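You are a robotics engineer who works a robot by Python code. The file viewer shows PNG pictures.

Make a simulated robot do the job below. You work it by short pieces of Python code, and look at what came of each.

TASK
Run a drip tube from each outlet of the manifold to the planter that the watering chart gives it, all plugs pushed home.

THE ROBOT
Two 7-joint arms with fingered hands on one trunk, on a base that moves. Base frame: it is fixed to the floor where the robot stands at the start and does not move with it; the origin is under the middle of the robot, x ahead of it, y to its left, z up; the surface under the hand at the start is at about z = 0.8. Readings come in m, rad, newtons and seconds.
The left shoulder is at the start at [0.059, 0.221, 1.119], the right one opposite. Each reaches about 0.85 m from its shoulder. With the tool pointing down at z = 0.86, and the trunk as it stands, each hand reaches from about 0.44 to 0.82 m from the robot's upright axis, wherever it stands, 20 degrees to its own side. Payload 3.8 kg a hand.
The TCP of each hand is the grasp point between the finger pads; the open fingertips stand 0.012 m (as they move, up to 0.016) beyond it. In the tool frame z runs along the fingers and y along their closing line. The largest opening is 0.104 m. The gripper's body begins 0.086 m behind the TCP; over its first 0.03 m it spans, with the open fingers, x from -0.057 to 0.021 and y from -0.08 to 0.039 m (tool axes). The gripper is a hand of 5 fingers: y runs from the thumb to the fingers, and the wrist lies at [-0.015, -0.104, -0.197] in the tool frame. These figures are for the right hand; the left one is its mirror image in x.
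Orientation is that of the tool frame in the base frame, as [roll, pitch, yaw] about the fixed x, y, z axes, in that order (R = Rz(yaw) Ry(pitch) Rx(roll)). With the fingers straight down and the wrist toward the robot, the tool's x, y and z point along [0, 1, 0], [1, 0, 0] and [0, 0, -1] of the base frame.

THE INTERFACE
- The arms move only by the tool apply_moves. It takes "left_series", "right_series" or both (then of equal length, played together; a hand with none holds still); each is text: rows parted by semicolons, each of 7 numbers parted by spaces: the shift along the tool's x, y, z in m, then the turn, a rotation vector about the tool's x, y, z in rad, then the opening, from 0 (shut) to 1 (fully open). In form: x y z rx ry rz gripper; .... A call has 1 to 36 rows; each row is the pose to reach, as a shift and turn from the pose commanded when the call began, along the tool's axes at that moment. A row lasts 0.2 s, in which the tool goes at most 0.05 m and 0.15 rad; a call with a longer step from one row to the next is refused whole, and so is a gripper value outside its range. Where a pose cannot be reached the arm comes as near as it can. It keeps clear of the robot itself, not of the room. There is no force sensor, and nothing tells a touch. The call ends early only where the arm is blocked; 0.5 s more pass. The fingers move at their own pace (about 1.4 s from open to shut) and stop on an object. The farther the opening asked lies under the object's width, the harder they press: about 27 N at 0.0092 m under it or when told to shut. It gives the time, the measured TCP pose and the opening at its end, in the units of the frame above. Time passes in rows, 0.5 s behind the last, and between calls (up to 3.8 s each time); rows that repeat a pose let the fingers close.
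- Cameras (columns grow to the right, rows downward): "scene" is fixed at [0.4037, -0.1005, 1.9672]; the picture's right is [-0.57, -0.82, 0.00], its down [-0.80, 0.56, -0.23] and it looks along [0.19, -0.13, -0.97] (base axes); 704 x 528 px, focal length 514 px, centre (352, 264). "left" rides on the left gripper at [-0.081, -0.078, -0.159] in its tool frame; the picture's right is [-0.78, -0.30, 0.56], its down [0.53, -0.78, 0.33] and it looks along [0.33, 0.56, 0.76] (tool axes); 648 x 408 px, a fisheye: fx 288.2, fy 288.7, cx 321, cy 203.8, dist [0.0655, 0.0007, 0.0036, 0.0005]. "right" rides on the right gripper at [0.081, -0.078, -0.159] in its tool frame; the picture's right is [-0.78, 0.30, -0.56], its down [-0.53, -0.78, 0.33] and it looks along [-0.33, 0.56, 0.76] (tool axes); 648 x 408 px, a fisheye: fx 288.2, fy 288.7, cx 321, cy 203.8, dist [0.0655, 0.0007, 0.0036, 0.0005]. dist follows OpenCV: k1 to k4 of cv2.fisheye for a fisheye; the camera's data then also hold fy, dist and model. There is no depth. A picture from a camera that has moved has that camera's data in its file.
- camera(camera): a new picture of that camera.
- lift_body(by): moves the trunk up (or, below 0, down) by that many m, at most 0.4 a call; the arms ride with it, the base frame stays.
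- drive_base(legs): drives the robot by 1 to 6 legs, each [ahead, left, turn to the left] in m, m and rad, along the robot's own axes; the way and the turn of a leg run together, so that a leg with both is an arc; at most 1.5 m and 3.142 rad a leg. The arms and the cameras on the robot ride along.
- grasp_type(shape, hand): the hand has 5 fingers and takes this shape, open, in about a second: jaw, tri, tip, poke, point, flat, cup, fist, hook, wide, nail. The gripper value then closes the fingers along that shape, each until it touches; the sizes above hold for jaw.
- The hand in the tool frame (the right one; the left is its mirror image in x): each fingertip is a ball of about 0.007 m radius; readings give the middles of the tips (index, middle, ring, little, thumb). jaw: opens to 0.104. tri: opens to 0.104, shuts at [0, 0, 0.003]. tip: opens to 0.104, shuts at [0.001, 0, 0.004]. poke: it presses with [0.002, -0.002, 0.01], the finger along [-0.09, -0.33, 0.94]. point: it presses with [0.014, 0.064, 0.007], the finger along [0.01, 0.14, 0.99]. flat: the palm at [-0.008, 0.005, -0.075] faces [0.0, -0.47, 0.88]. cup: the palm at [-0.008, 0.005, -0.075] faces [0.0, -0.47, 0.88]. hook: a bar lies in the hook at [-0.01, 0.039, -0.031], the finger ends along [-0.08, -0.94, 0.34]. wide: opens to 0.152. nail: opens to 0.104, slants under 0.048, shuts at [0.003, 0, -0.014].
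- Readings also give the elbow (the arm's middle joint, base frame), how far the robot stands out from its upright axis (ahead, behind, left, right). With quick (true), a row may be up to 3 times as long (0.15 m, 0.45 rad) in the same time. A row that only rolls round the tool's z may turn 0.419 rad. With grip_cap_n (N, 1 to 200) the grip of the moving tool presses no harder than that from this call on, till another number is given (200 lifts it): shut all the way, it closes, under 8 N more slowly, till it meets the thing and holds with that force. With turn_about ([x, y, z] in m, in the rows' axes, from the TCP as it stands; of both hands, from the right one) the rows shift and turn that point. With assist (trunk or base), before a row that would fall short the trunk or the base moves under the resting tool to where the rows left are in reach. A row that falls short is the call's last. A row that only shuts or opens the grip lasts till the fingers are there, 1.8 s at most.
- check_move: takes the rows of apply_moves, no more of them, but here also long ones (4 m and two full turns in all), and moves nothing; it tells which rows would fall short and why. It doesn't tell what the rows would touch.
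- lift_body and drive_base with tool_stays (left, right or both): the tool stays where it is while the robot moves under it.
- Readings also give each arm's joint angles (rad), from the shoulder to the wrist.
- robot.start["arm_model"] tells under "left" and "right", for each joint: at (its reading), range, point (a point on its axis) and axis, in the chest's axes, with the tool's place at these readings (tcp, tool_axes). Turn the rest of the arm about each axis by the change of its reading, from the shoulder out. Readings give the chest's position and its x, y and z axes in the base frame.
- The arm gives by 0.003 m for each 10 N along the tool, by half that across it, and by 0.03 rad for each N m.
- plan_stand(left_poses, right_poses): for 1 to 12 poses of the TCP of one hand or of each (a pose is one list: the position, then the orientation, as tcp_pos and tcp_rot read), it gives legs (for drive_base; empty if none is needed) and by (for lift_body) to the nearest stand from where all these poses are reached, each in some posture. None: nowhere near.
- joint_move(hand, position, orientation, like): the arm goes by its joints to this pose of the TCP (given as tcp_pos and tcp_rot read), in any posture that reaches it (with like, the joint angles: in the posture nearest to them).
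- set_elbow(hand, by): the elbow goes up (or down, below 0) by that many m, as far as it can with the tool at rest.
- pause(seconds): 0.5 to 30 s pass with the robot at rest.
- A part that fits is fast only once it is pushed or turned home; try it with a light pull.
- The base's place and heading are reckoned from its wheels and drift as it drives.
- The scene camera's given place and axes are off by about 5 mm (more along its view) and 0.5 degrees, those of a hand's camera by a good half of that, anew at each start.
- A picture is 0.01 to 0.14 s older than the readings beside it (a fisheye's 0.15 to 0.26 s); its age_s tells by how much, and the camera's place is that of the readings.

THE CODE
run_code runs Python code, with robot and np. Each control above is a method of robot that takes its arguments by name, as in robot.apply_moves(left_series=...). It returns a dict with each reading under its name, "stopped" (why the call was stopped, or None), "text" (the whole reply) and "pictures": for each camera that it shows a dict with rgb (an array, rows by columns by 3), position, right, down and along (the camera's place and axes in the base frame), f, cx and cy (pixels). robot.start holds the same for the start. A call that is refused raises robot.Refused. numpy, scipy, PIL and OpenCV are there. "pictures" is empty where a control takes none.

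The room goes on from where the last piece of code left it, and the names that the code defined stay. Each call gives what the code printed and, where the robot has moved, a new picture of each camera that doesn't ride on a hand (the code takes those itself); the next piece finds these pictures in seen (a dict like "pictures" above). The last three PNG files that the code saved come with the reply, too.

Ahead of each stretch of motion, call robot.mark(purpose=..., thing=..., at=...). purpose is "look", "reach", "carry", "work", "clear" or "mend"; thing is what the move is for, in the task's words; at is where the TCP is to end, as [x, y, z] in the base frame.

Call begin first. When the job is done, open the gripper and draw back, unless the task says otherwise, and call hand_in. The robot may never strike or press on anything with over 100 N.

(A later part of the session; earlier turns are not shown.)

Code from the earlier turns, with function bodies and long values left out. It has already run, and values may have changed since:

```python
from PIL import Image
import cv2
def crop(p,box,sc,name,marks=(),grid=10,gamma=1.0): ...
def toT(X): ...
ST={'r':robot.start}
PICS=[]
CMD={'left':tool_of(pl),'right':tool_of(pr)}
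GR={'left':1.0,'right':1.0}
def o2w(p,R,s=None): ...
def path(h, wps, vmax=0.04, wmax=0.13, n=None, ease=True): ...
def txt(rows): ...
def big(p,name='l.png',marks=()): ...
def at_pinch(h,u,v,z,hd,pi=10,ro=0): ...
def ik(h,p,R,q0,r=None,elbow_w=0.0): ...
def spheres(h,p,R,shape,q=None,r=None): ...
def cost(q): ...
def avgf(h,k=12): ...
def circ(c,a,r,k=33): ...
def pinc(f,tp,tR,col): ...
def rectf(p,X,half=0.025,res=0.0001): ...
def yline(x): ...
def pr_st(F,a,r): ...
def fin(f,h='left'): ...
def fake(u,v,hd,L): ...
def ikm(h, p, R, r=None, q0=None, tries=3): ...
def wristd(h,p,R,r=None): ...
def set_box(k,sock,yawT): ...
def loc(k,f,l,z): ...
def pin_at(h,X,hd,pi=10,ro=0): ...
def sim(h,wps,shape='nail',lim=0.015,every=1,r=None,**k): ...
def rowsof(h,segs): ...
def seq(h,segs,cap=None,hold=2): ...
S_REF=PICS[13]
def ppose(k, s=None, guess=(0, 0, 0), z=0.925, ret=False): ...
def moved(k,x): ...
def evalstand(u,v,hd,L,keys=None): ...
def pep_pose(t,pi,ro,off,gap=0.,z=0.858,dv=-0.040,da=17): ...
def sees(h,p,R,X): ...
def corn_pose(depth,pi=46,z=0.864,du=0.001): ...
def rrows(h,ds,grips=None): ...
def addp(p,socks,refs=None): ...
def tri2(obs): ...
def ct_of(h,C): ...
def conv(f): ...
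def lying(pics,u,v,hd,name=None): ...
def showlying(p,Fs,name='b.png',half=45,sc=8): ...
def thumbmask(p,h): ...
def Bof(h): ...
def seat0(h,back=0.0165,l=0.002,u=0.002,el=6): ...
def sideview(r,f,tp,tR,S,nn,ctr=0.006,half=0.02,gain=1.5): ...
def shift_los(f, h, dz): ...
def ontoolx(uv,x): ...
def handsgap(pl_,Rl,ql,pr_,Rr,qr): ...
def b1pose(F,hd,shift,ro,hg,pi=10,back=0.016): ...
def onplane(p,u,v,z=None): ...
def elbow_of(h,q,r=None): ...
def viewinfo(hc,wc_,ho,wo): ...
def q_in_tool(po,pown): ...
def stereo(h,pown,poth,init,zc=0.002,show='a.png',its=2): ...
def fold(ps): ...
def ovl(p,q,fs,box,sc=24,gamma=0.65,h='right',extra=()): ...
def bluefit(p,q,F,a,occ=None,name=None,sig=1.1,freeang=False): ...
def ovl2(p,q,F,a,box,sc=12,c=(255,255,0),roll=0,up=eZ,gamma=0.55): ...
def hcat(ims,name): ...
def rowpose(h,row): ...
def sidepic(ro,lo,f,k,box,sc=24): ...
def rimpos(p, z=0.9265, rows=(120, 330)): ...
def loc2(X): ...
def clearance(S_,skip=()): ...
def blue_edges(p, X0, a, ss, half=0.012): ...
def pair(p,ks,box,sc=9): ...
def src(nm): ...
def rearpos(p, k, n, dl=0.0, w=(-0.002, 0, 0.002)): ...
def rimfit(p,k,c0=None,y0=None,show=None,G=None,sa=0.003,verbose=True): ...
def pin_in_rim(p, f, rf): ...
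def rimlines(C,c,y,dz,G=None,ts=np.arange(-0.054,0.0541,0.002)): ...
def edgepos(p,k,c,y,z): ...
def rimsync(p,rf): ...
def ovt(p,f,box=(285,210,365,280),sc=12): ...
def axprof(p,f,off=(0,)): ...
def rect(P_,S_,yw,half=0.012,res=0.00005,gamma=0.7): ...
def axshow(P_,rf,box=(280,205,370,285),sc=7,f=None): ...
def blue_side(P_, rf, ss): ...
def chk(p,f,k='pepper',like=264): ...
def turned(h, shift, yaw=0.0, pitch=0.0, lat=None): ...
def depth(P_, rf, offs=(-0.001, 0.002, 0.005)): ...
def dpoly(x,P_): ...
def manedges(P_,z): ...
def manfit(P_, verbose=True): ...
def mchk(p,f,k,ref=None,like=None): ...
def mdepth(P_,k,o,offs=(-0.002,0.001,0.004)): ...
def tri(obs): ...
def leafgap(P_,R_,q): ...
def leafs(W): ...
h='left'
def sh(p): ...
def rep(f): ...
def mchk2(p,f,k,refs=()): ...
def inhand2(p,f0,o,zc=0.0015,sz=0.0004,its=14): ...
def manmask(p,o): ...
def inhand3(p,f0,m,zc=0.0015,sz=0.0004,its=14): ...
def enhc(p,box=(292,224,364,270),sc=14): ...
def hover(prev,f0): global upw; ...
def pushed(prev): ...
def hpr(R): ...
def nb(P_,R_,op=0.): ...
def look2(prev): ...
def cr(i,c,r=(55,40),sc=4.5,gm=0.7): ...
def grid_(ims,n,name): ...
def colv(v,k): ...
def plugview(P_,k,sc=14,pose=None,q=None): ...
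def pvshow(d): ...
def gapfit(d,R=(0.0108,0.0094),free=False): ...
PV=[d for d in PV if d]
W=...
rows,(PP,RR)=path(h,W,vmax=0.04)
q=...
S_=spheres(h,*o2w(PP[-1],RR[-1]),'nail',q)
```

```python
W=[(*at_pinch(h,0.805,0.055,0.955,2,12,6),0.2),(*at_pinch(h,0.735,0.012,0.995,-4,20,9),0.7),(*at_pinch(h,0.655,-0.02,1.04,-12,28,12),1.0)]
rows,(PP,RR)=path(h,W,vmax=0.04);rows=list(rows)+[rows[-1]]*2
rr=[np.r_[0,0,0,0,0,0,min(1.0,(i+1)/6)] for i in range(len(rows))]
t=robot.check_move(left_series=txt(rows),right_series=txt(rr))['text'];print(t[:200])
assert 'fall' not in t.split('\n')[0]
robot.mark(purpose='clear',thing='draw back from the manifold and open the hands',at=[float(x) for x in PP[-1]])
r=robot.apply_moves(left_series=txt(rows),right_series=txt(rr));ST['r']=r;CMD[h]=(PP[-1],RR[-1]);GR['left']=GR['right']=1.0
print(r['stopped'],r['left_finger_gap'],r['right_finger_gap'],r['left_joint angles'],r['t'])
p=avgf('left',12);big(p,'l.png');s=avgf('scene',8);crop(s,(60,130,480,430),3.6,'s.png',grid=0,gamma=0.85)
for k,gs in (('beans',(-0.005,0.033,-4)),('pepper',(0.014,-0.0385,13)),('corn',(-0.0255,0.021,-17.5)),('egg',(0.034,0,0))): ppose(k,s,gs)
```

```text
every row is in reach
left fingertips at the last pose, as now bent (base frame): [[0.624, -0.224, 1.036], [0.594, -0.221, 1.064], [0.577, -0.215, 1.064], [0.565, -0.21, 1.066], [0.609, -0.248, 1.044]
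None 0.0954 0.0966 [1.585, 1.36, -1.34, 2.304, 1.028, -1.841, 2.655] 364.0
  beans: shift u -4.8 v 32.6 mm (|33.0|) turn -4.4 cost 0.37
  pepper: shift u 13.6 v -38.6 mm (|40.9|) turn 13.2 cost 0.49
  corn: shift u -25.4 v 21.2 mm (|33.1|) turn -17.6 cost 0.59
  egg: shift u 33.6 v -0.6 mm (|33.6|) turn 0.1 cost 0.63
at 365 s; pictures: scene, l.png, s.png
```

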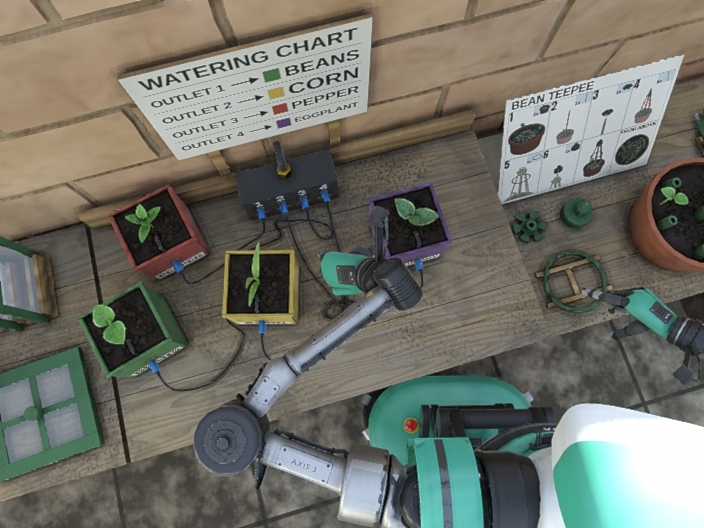

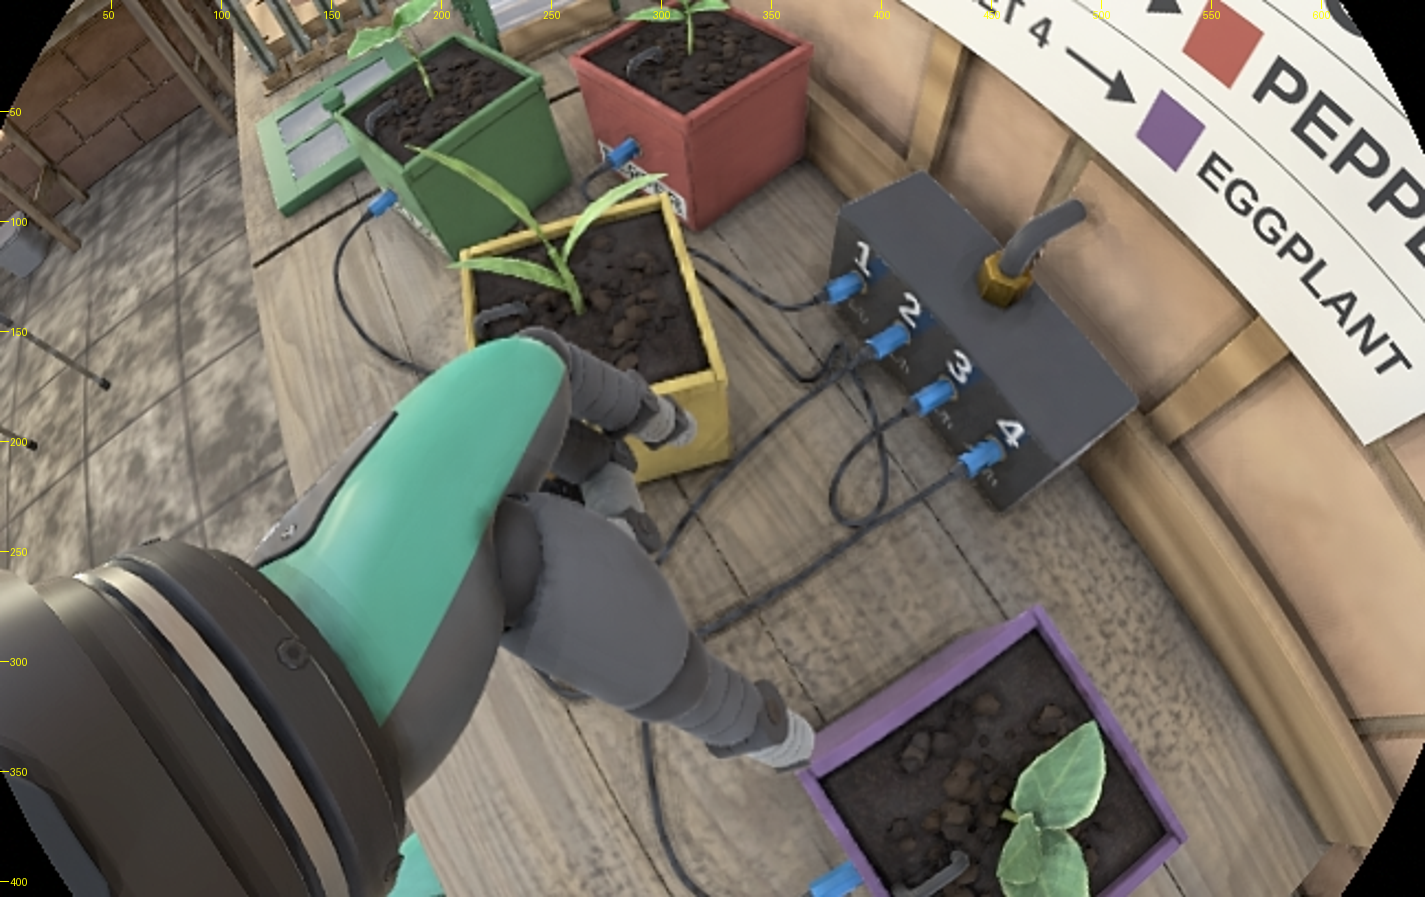

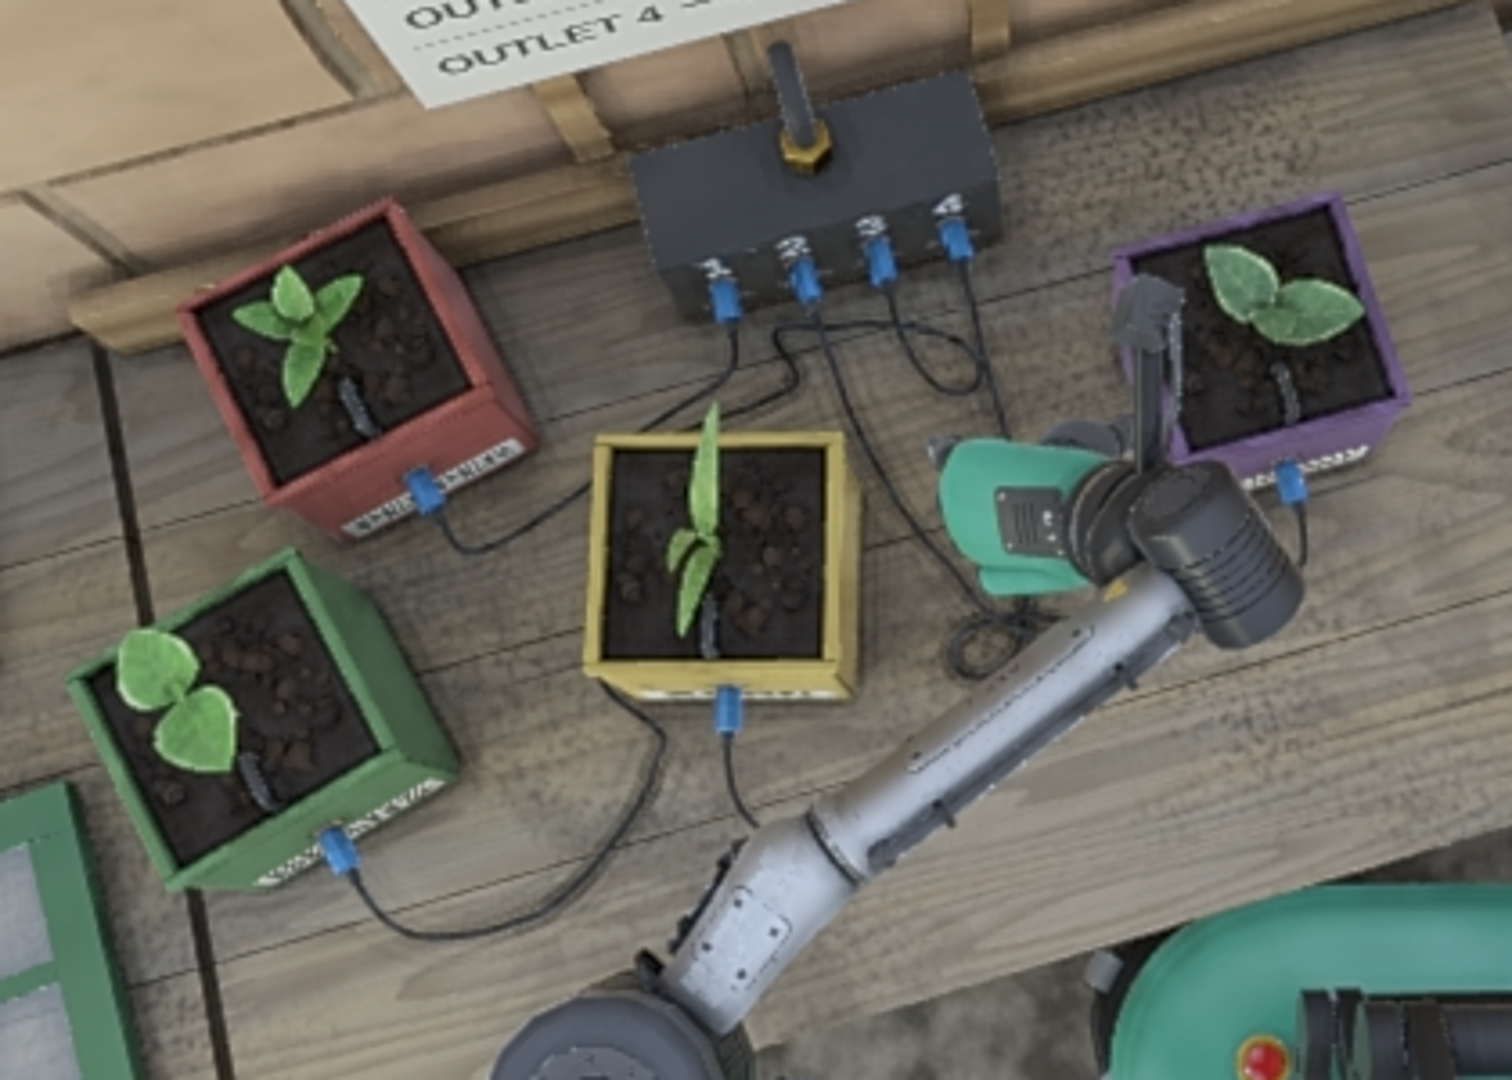

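```python
crop(p,(360,95,490,240),7,'f.png',grid=0,gamma=0.7)
a=S_REF['rgb'].astype(np.float32);b=s['rgb'].astype(np.float32);b*=np.median(a)/np.median(b)
dd=cv2.GaussianBlur(np.abs(a-b).max(2),(0,0),0.8)
im=Image.new('RGB',(1408,1056));im.paste(Image.fromarray(S_REF['rgb']),(0,0));im.paste(Image.fromarray(s['rgb']),(704,0));im.paste(Image.fromarray((dd*4).clip(0,255).astype(np.uint8)).convert('RGB'),(0,528));im.paste(Image.fromarray(avgf('right',4)['rgb']),(704,528));im.save('a.png')
```

```text
at 367 s; pictures: f.png, a.png
```

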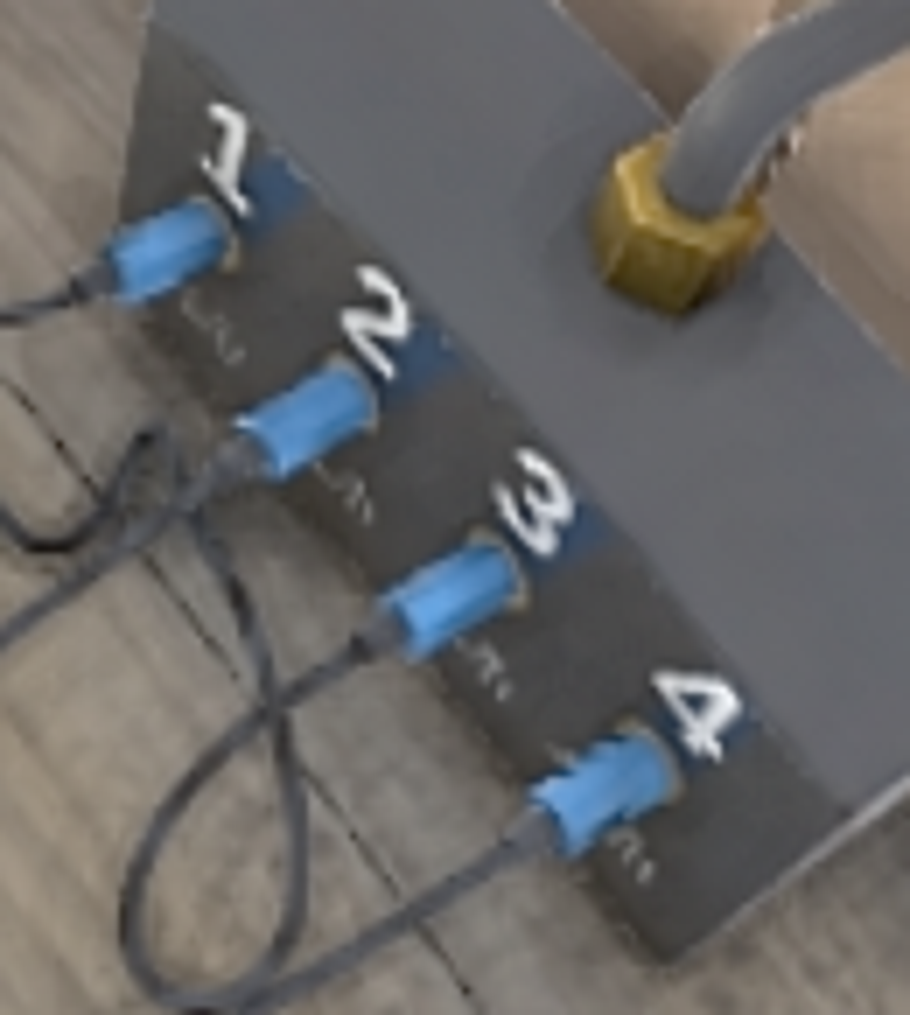

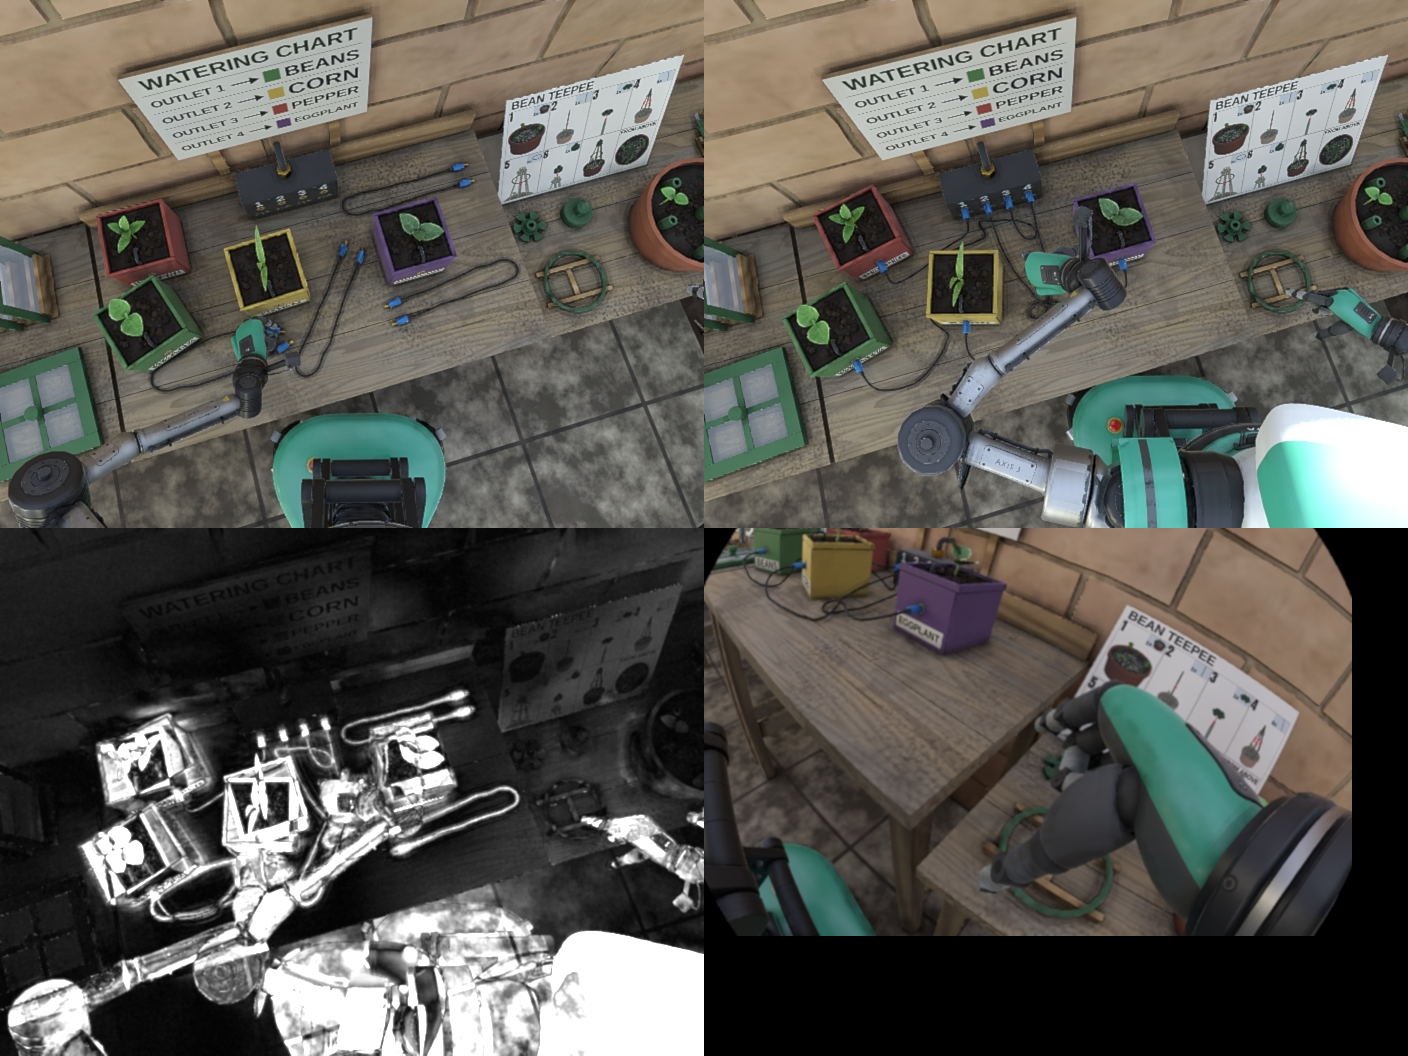

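Request:
hand_in()

```text
Handed in.
```

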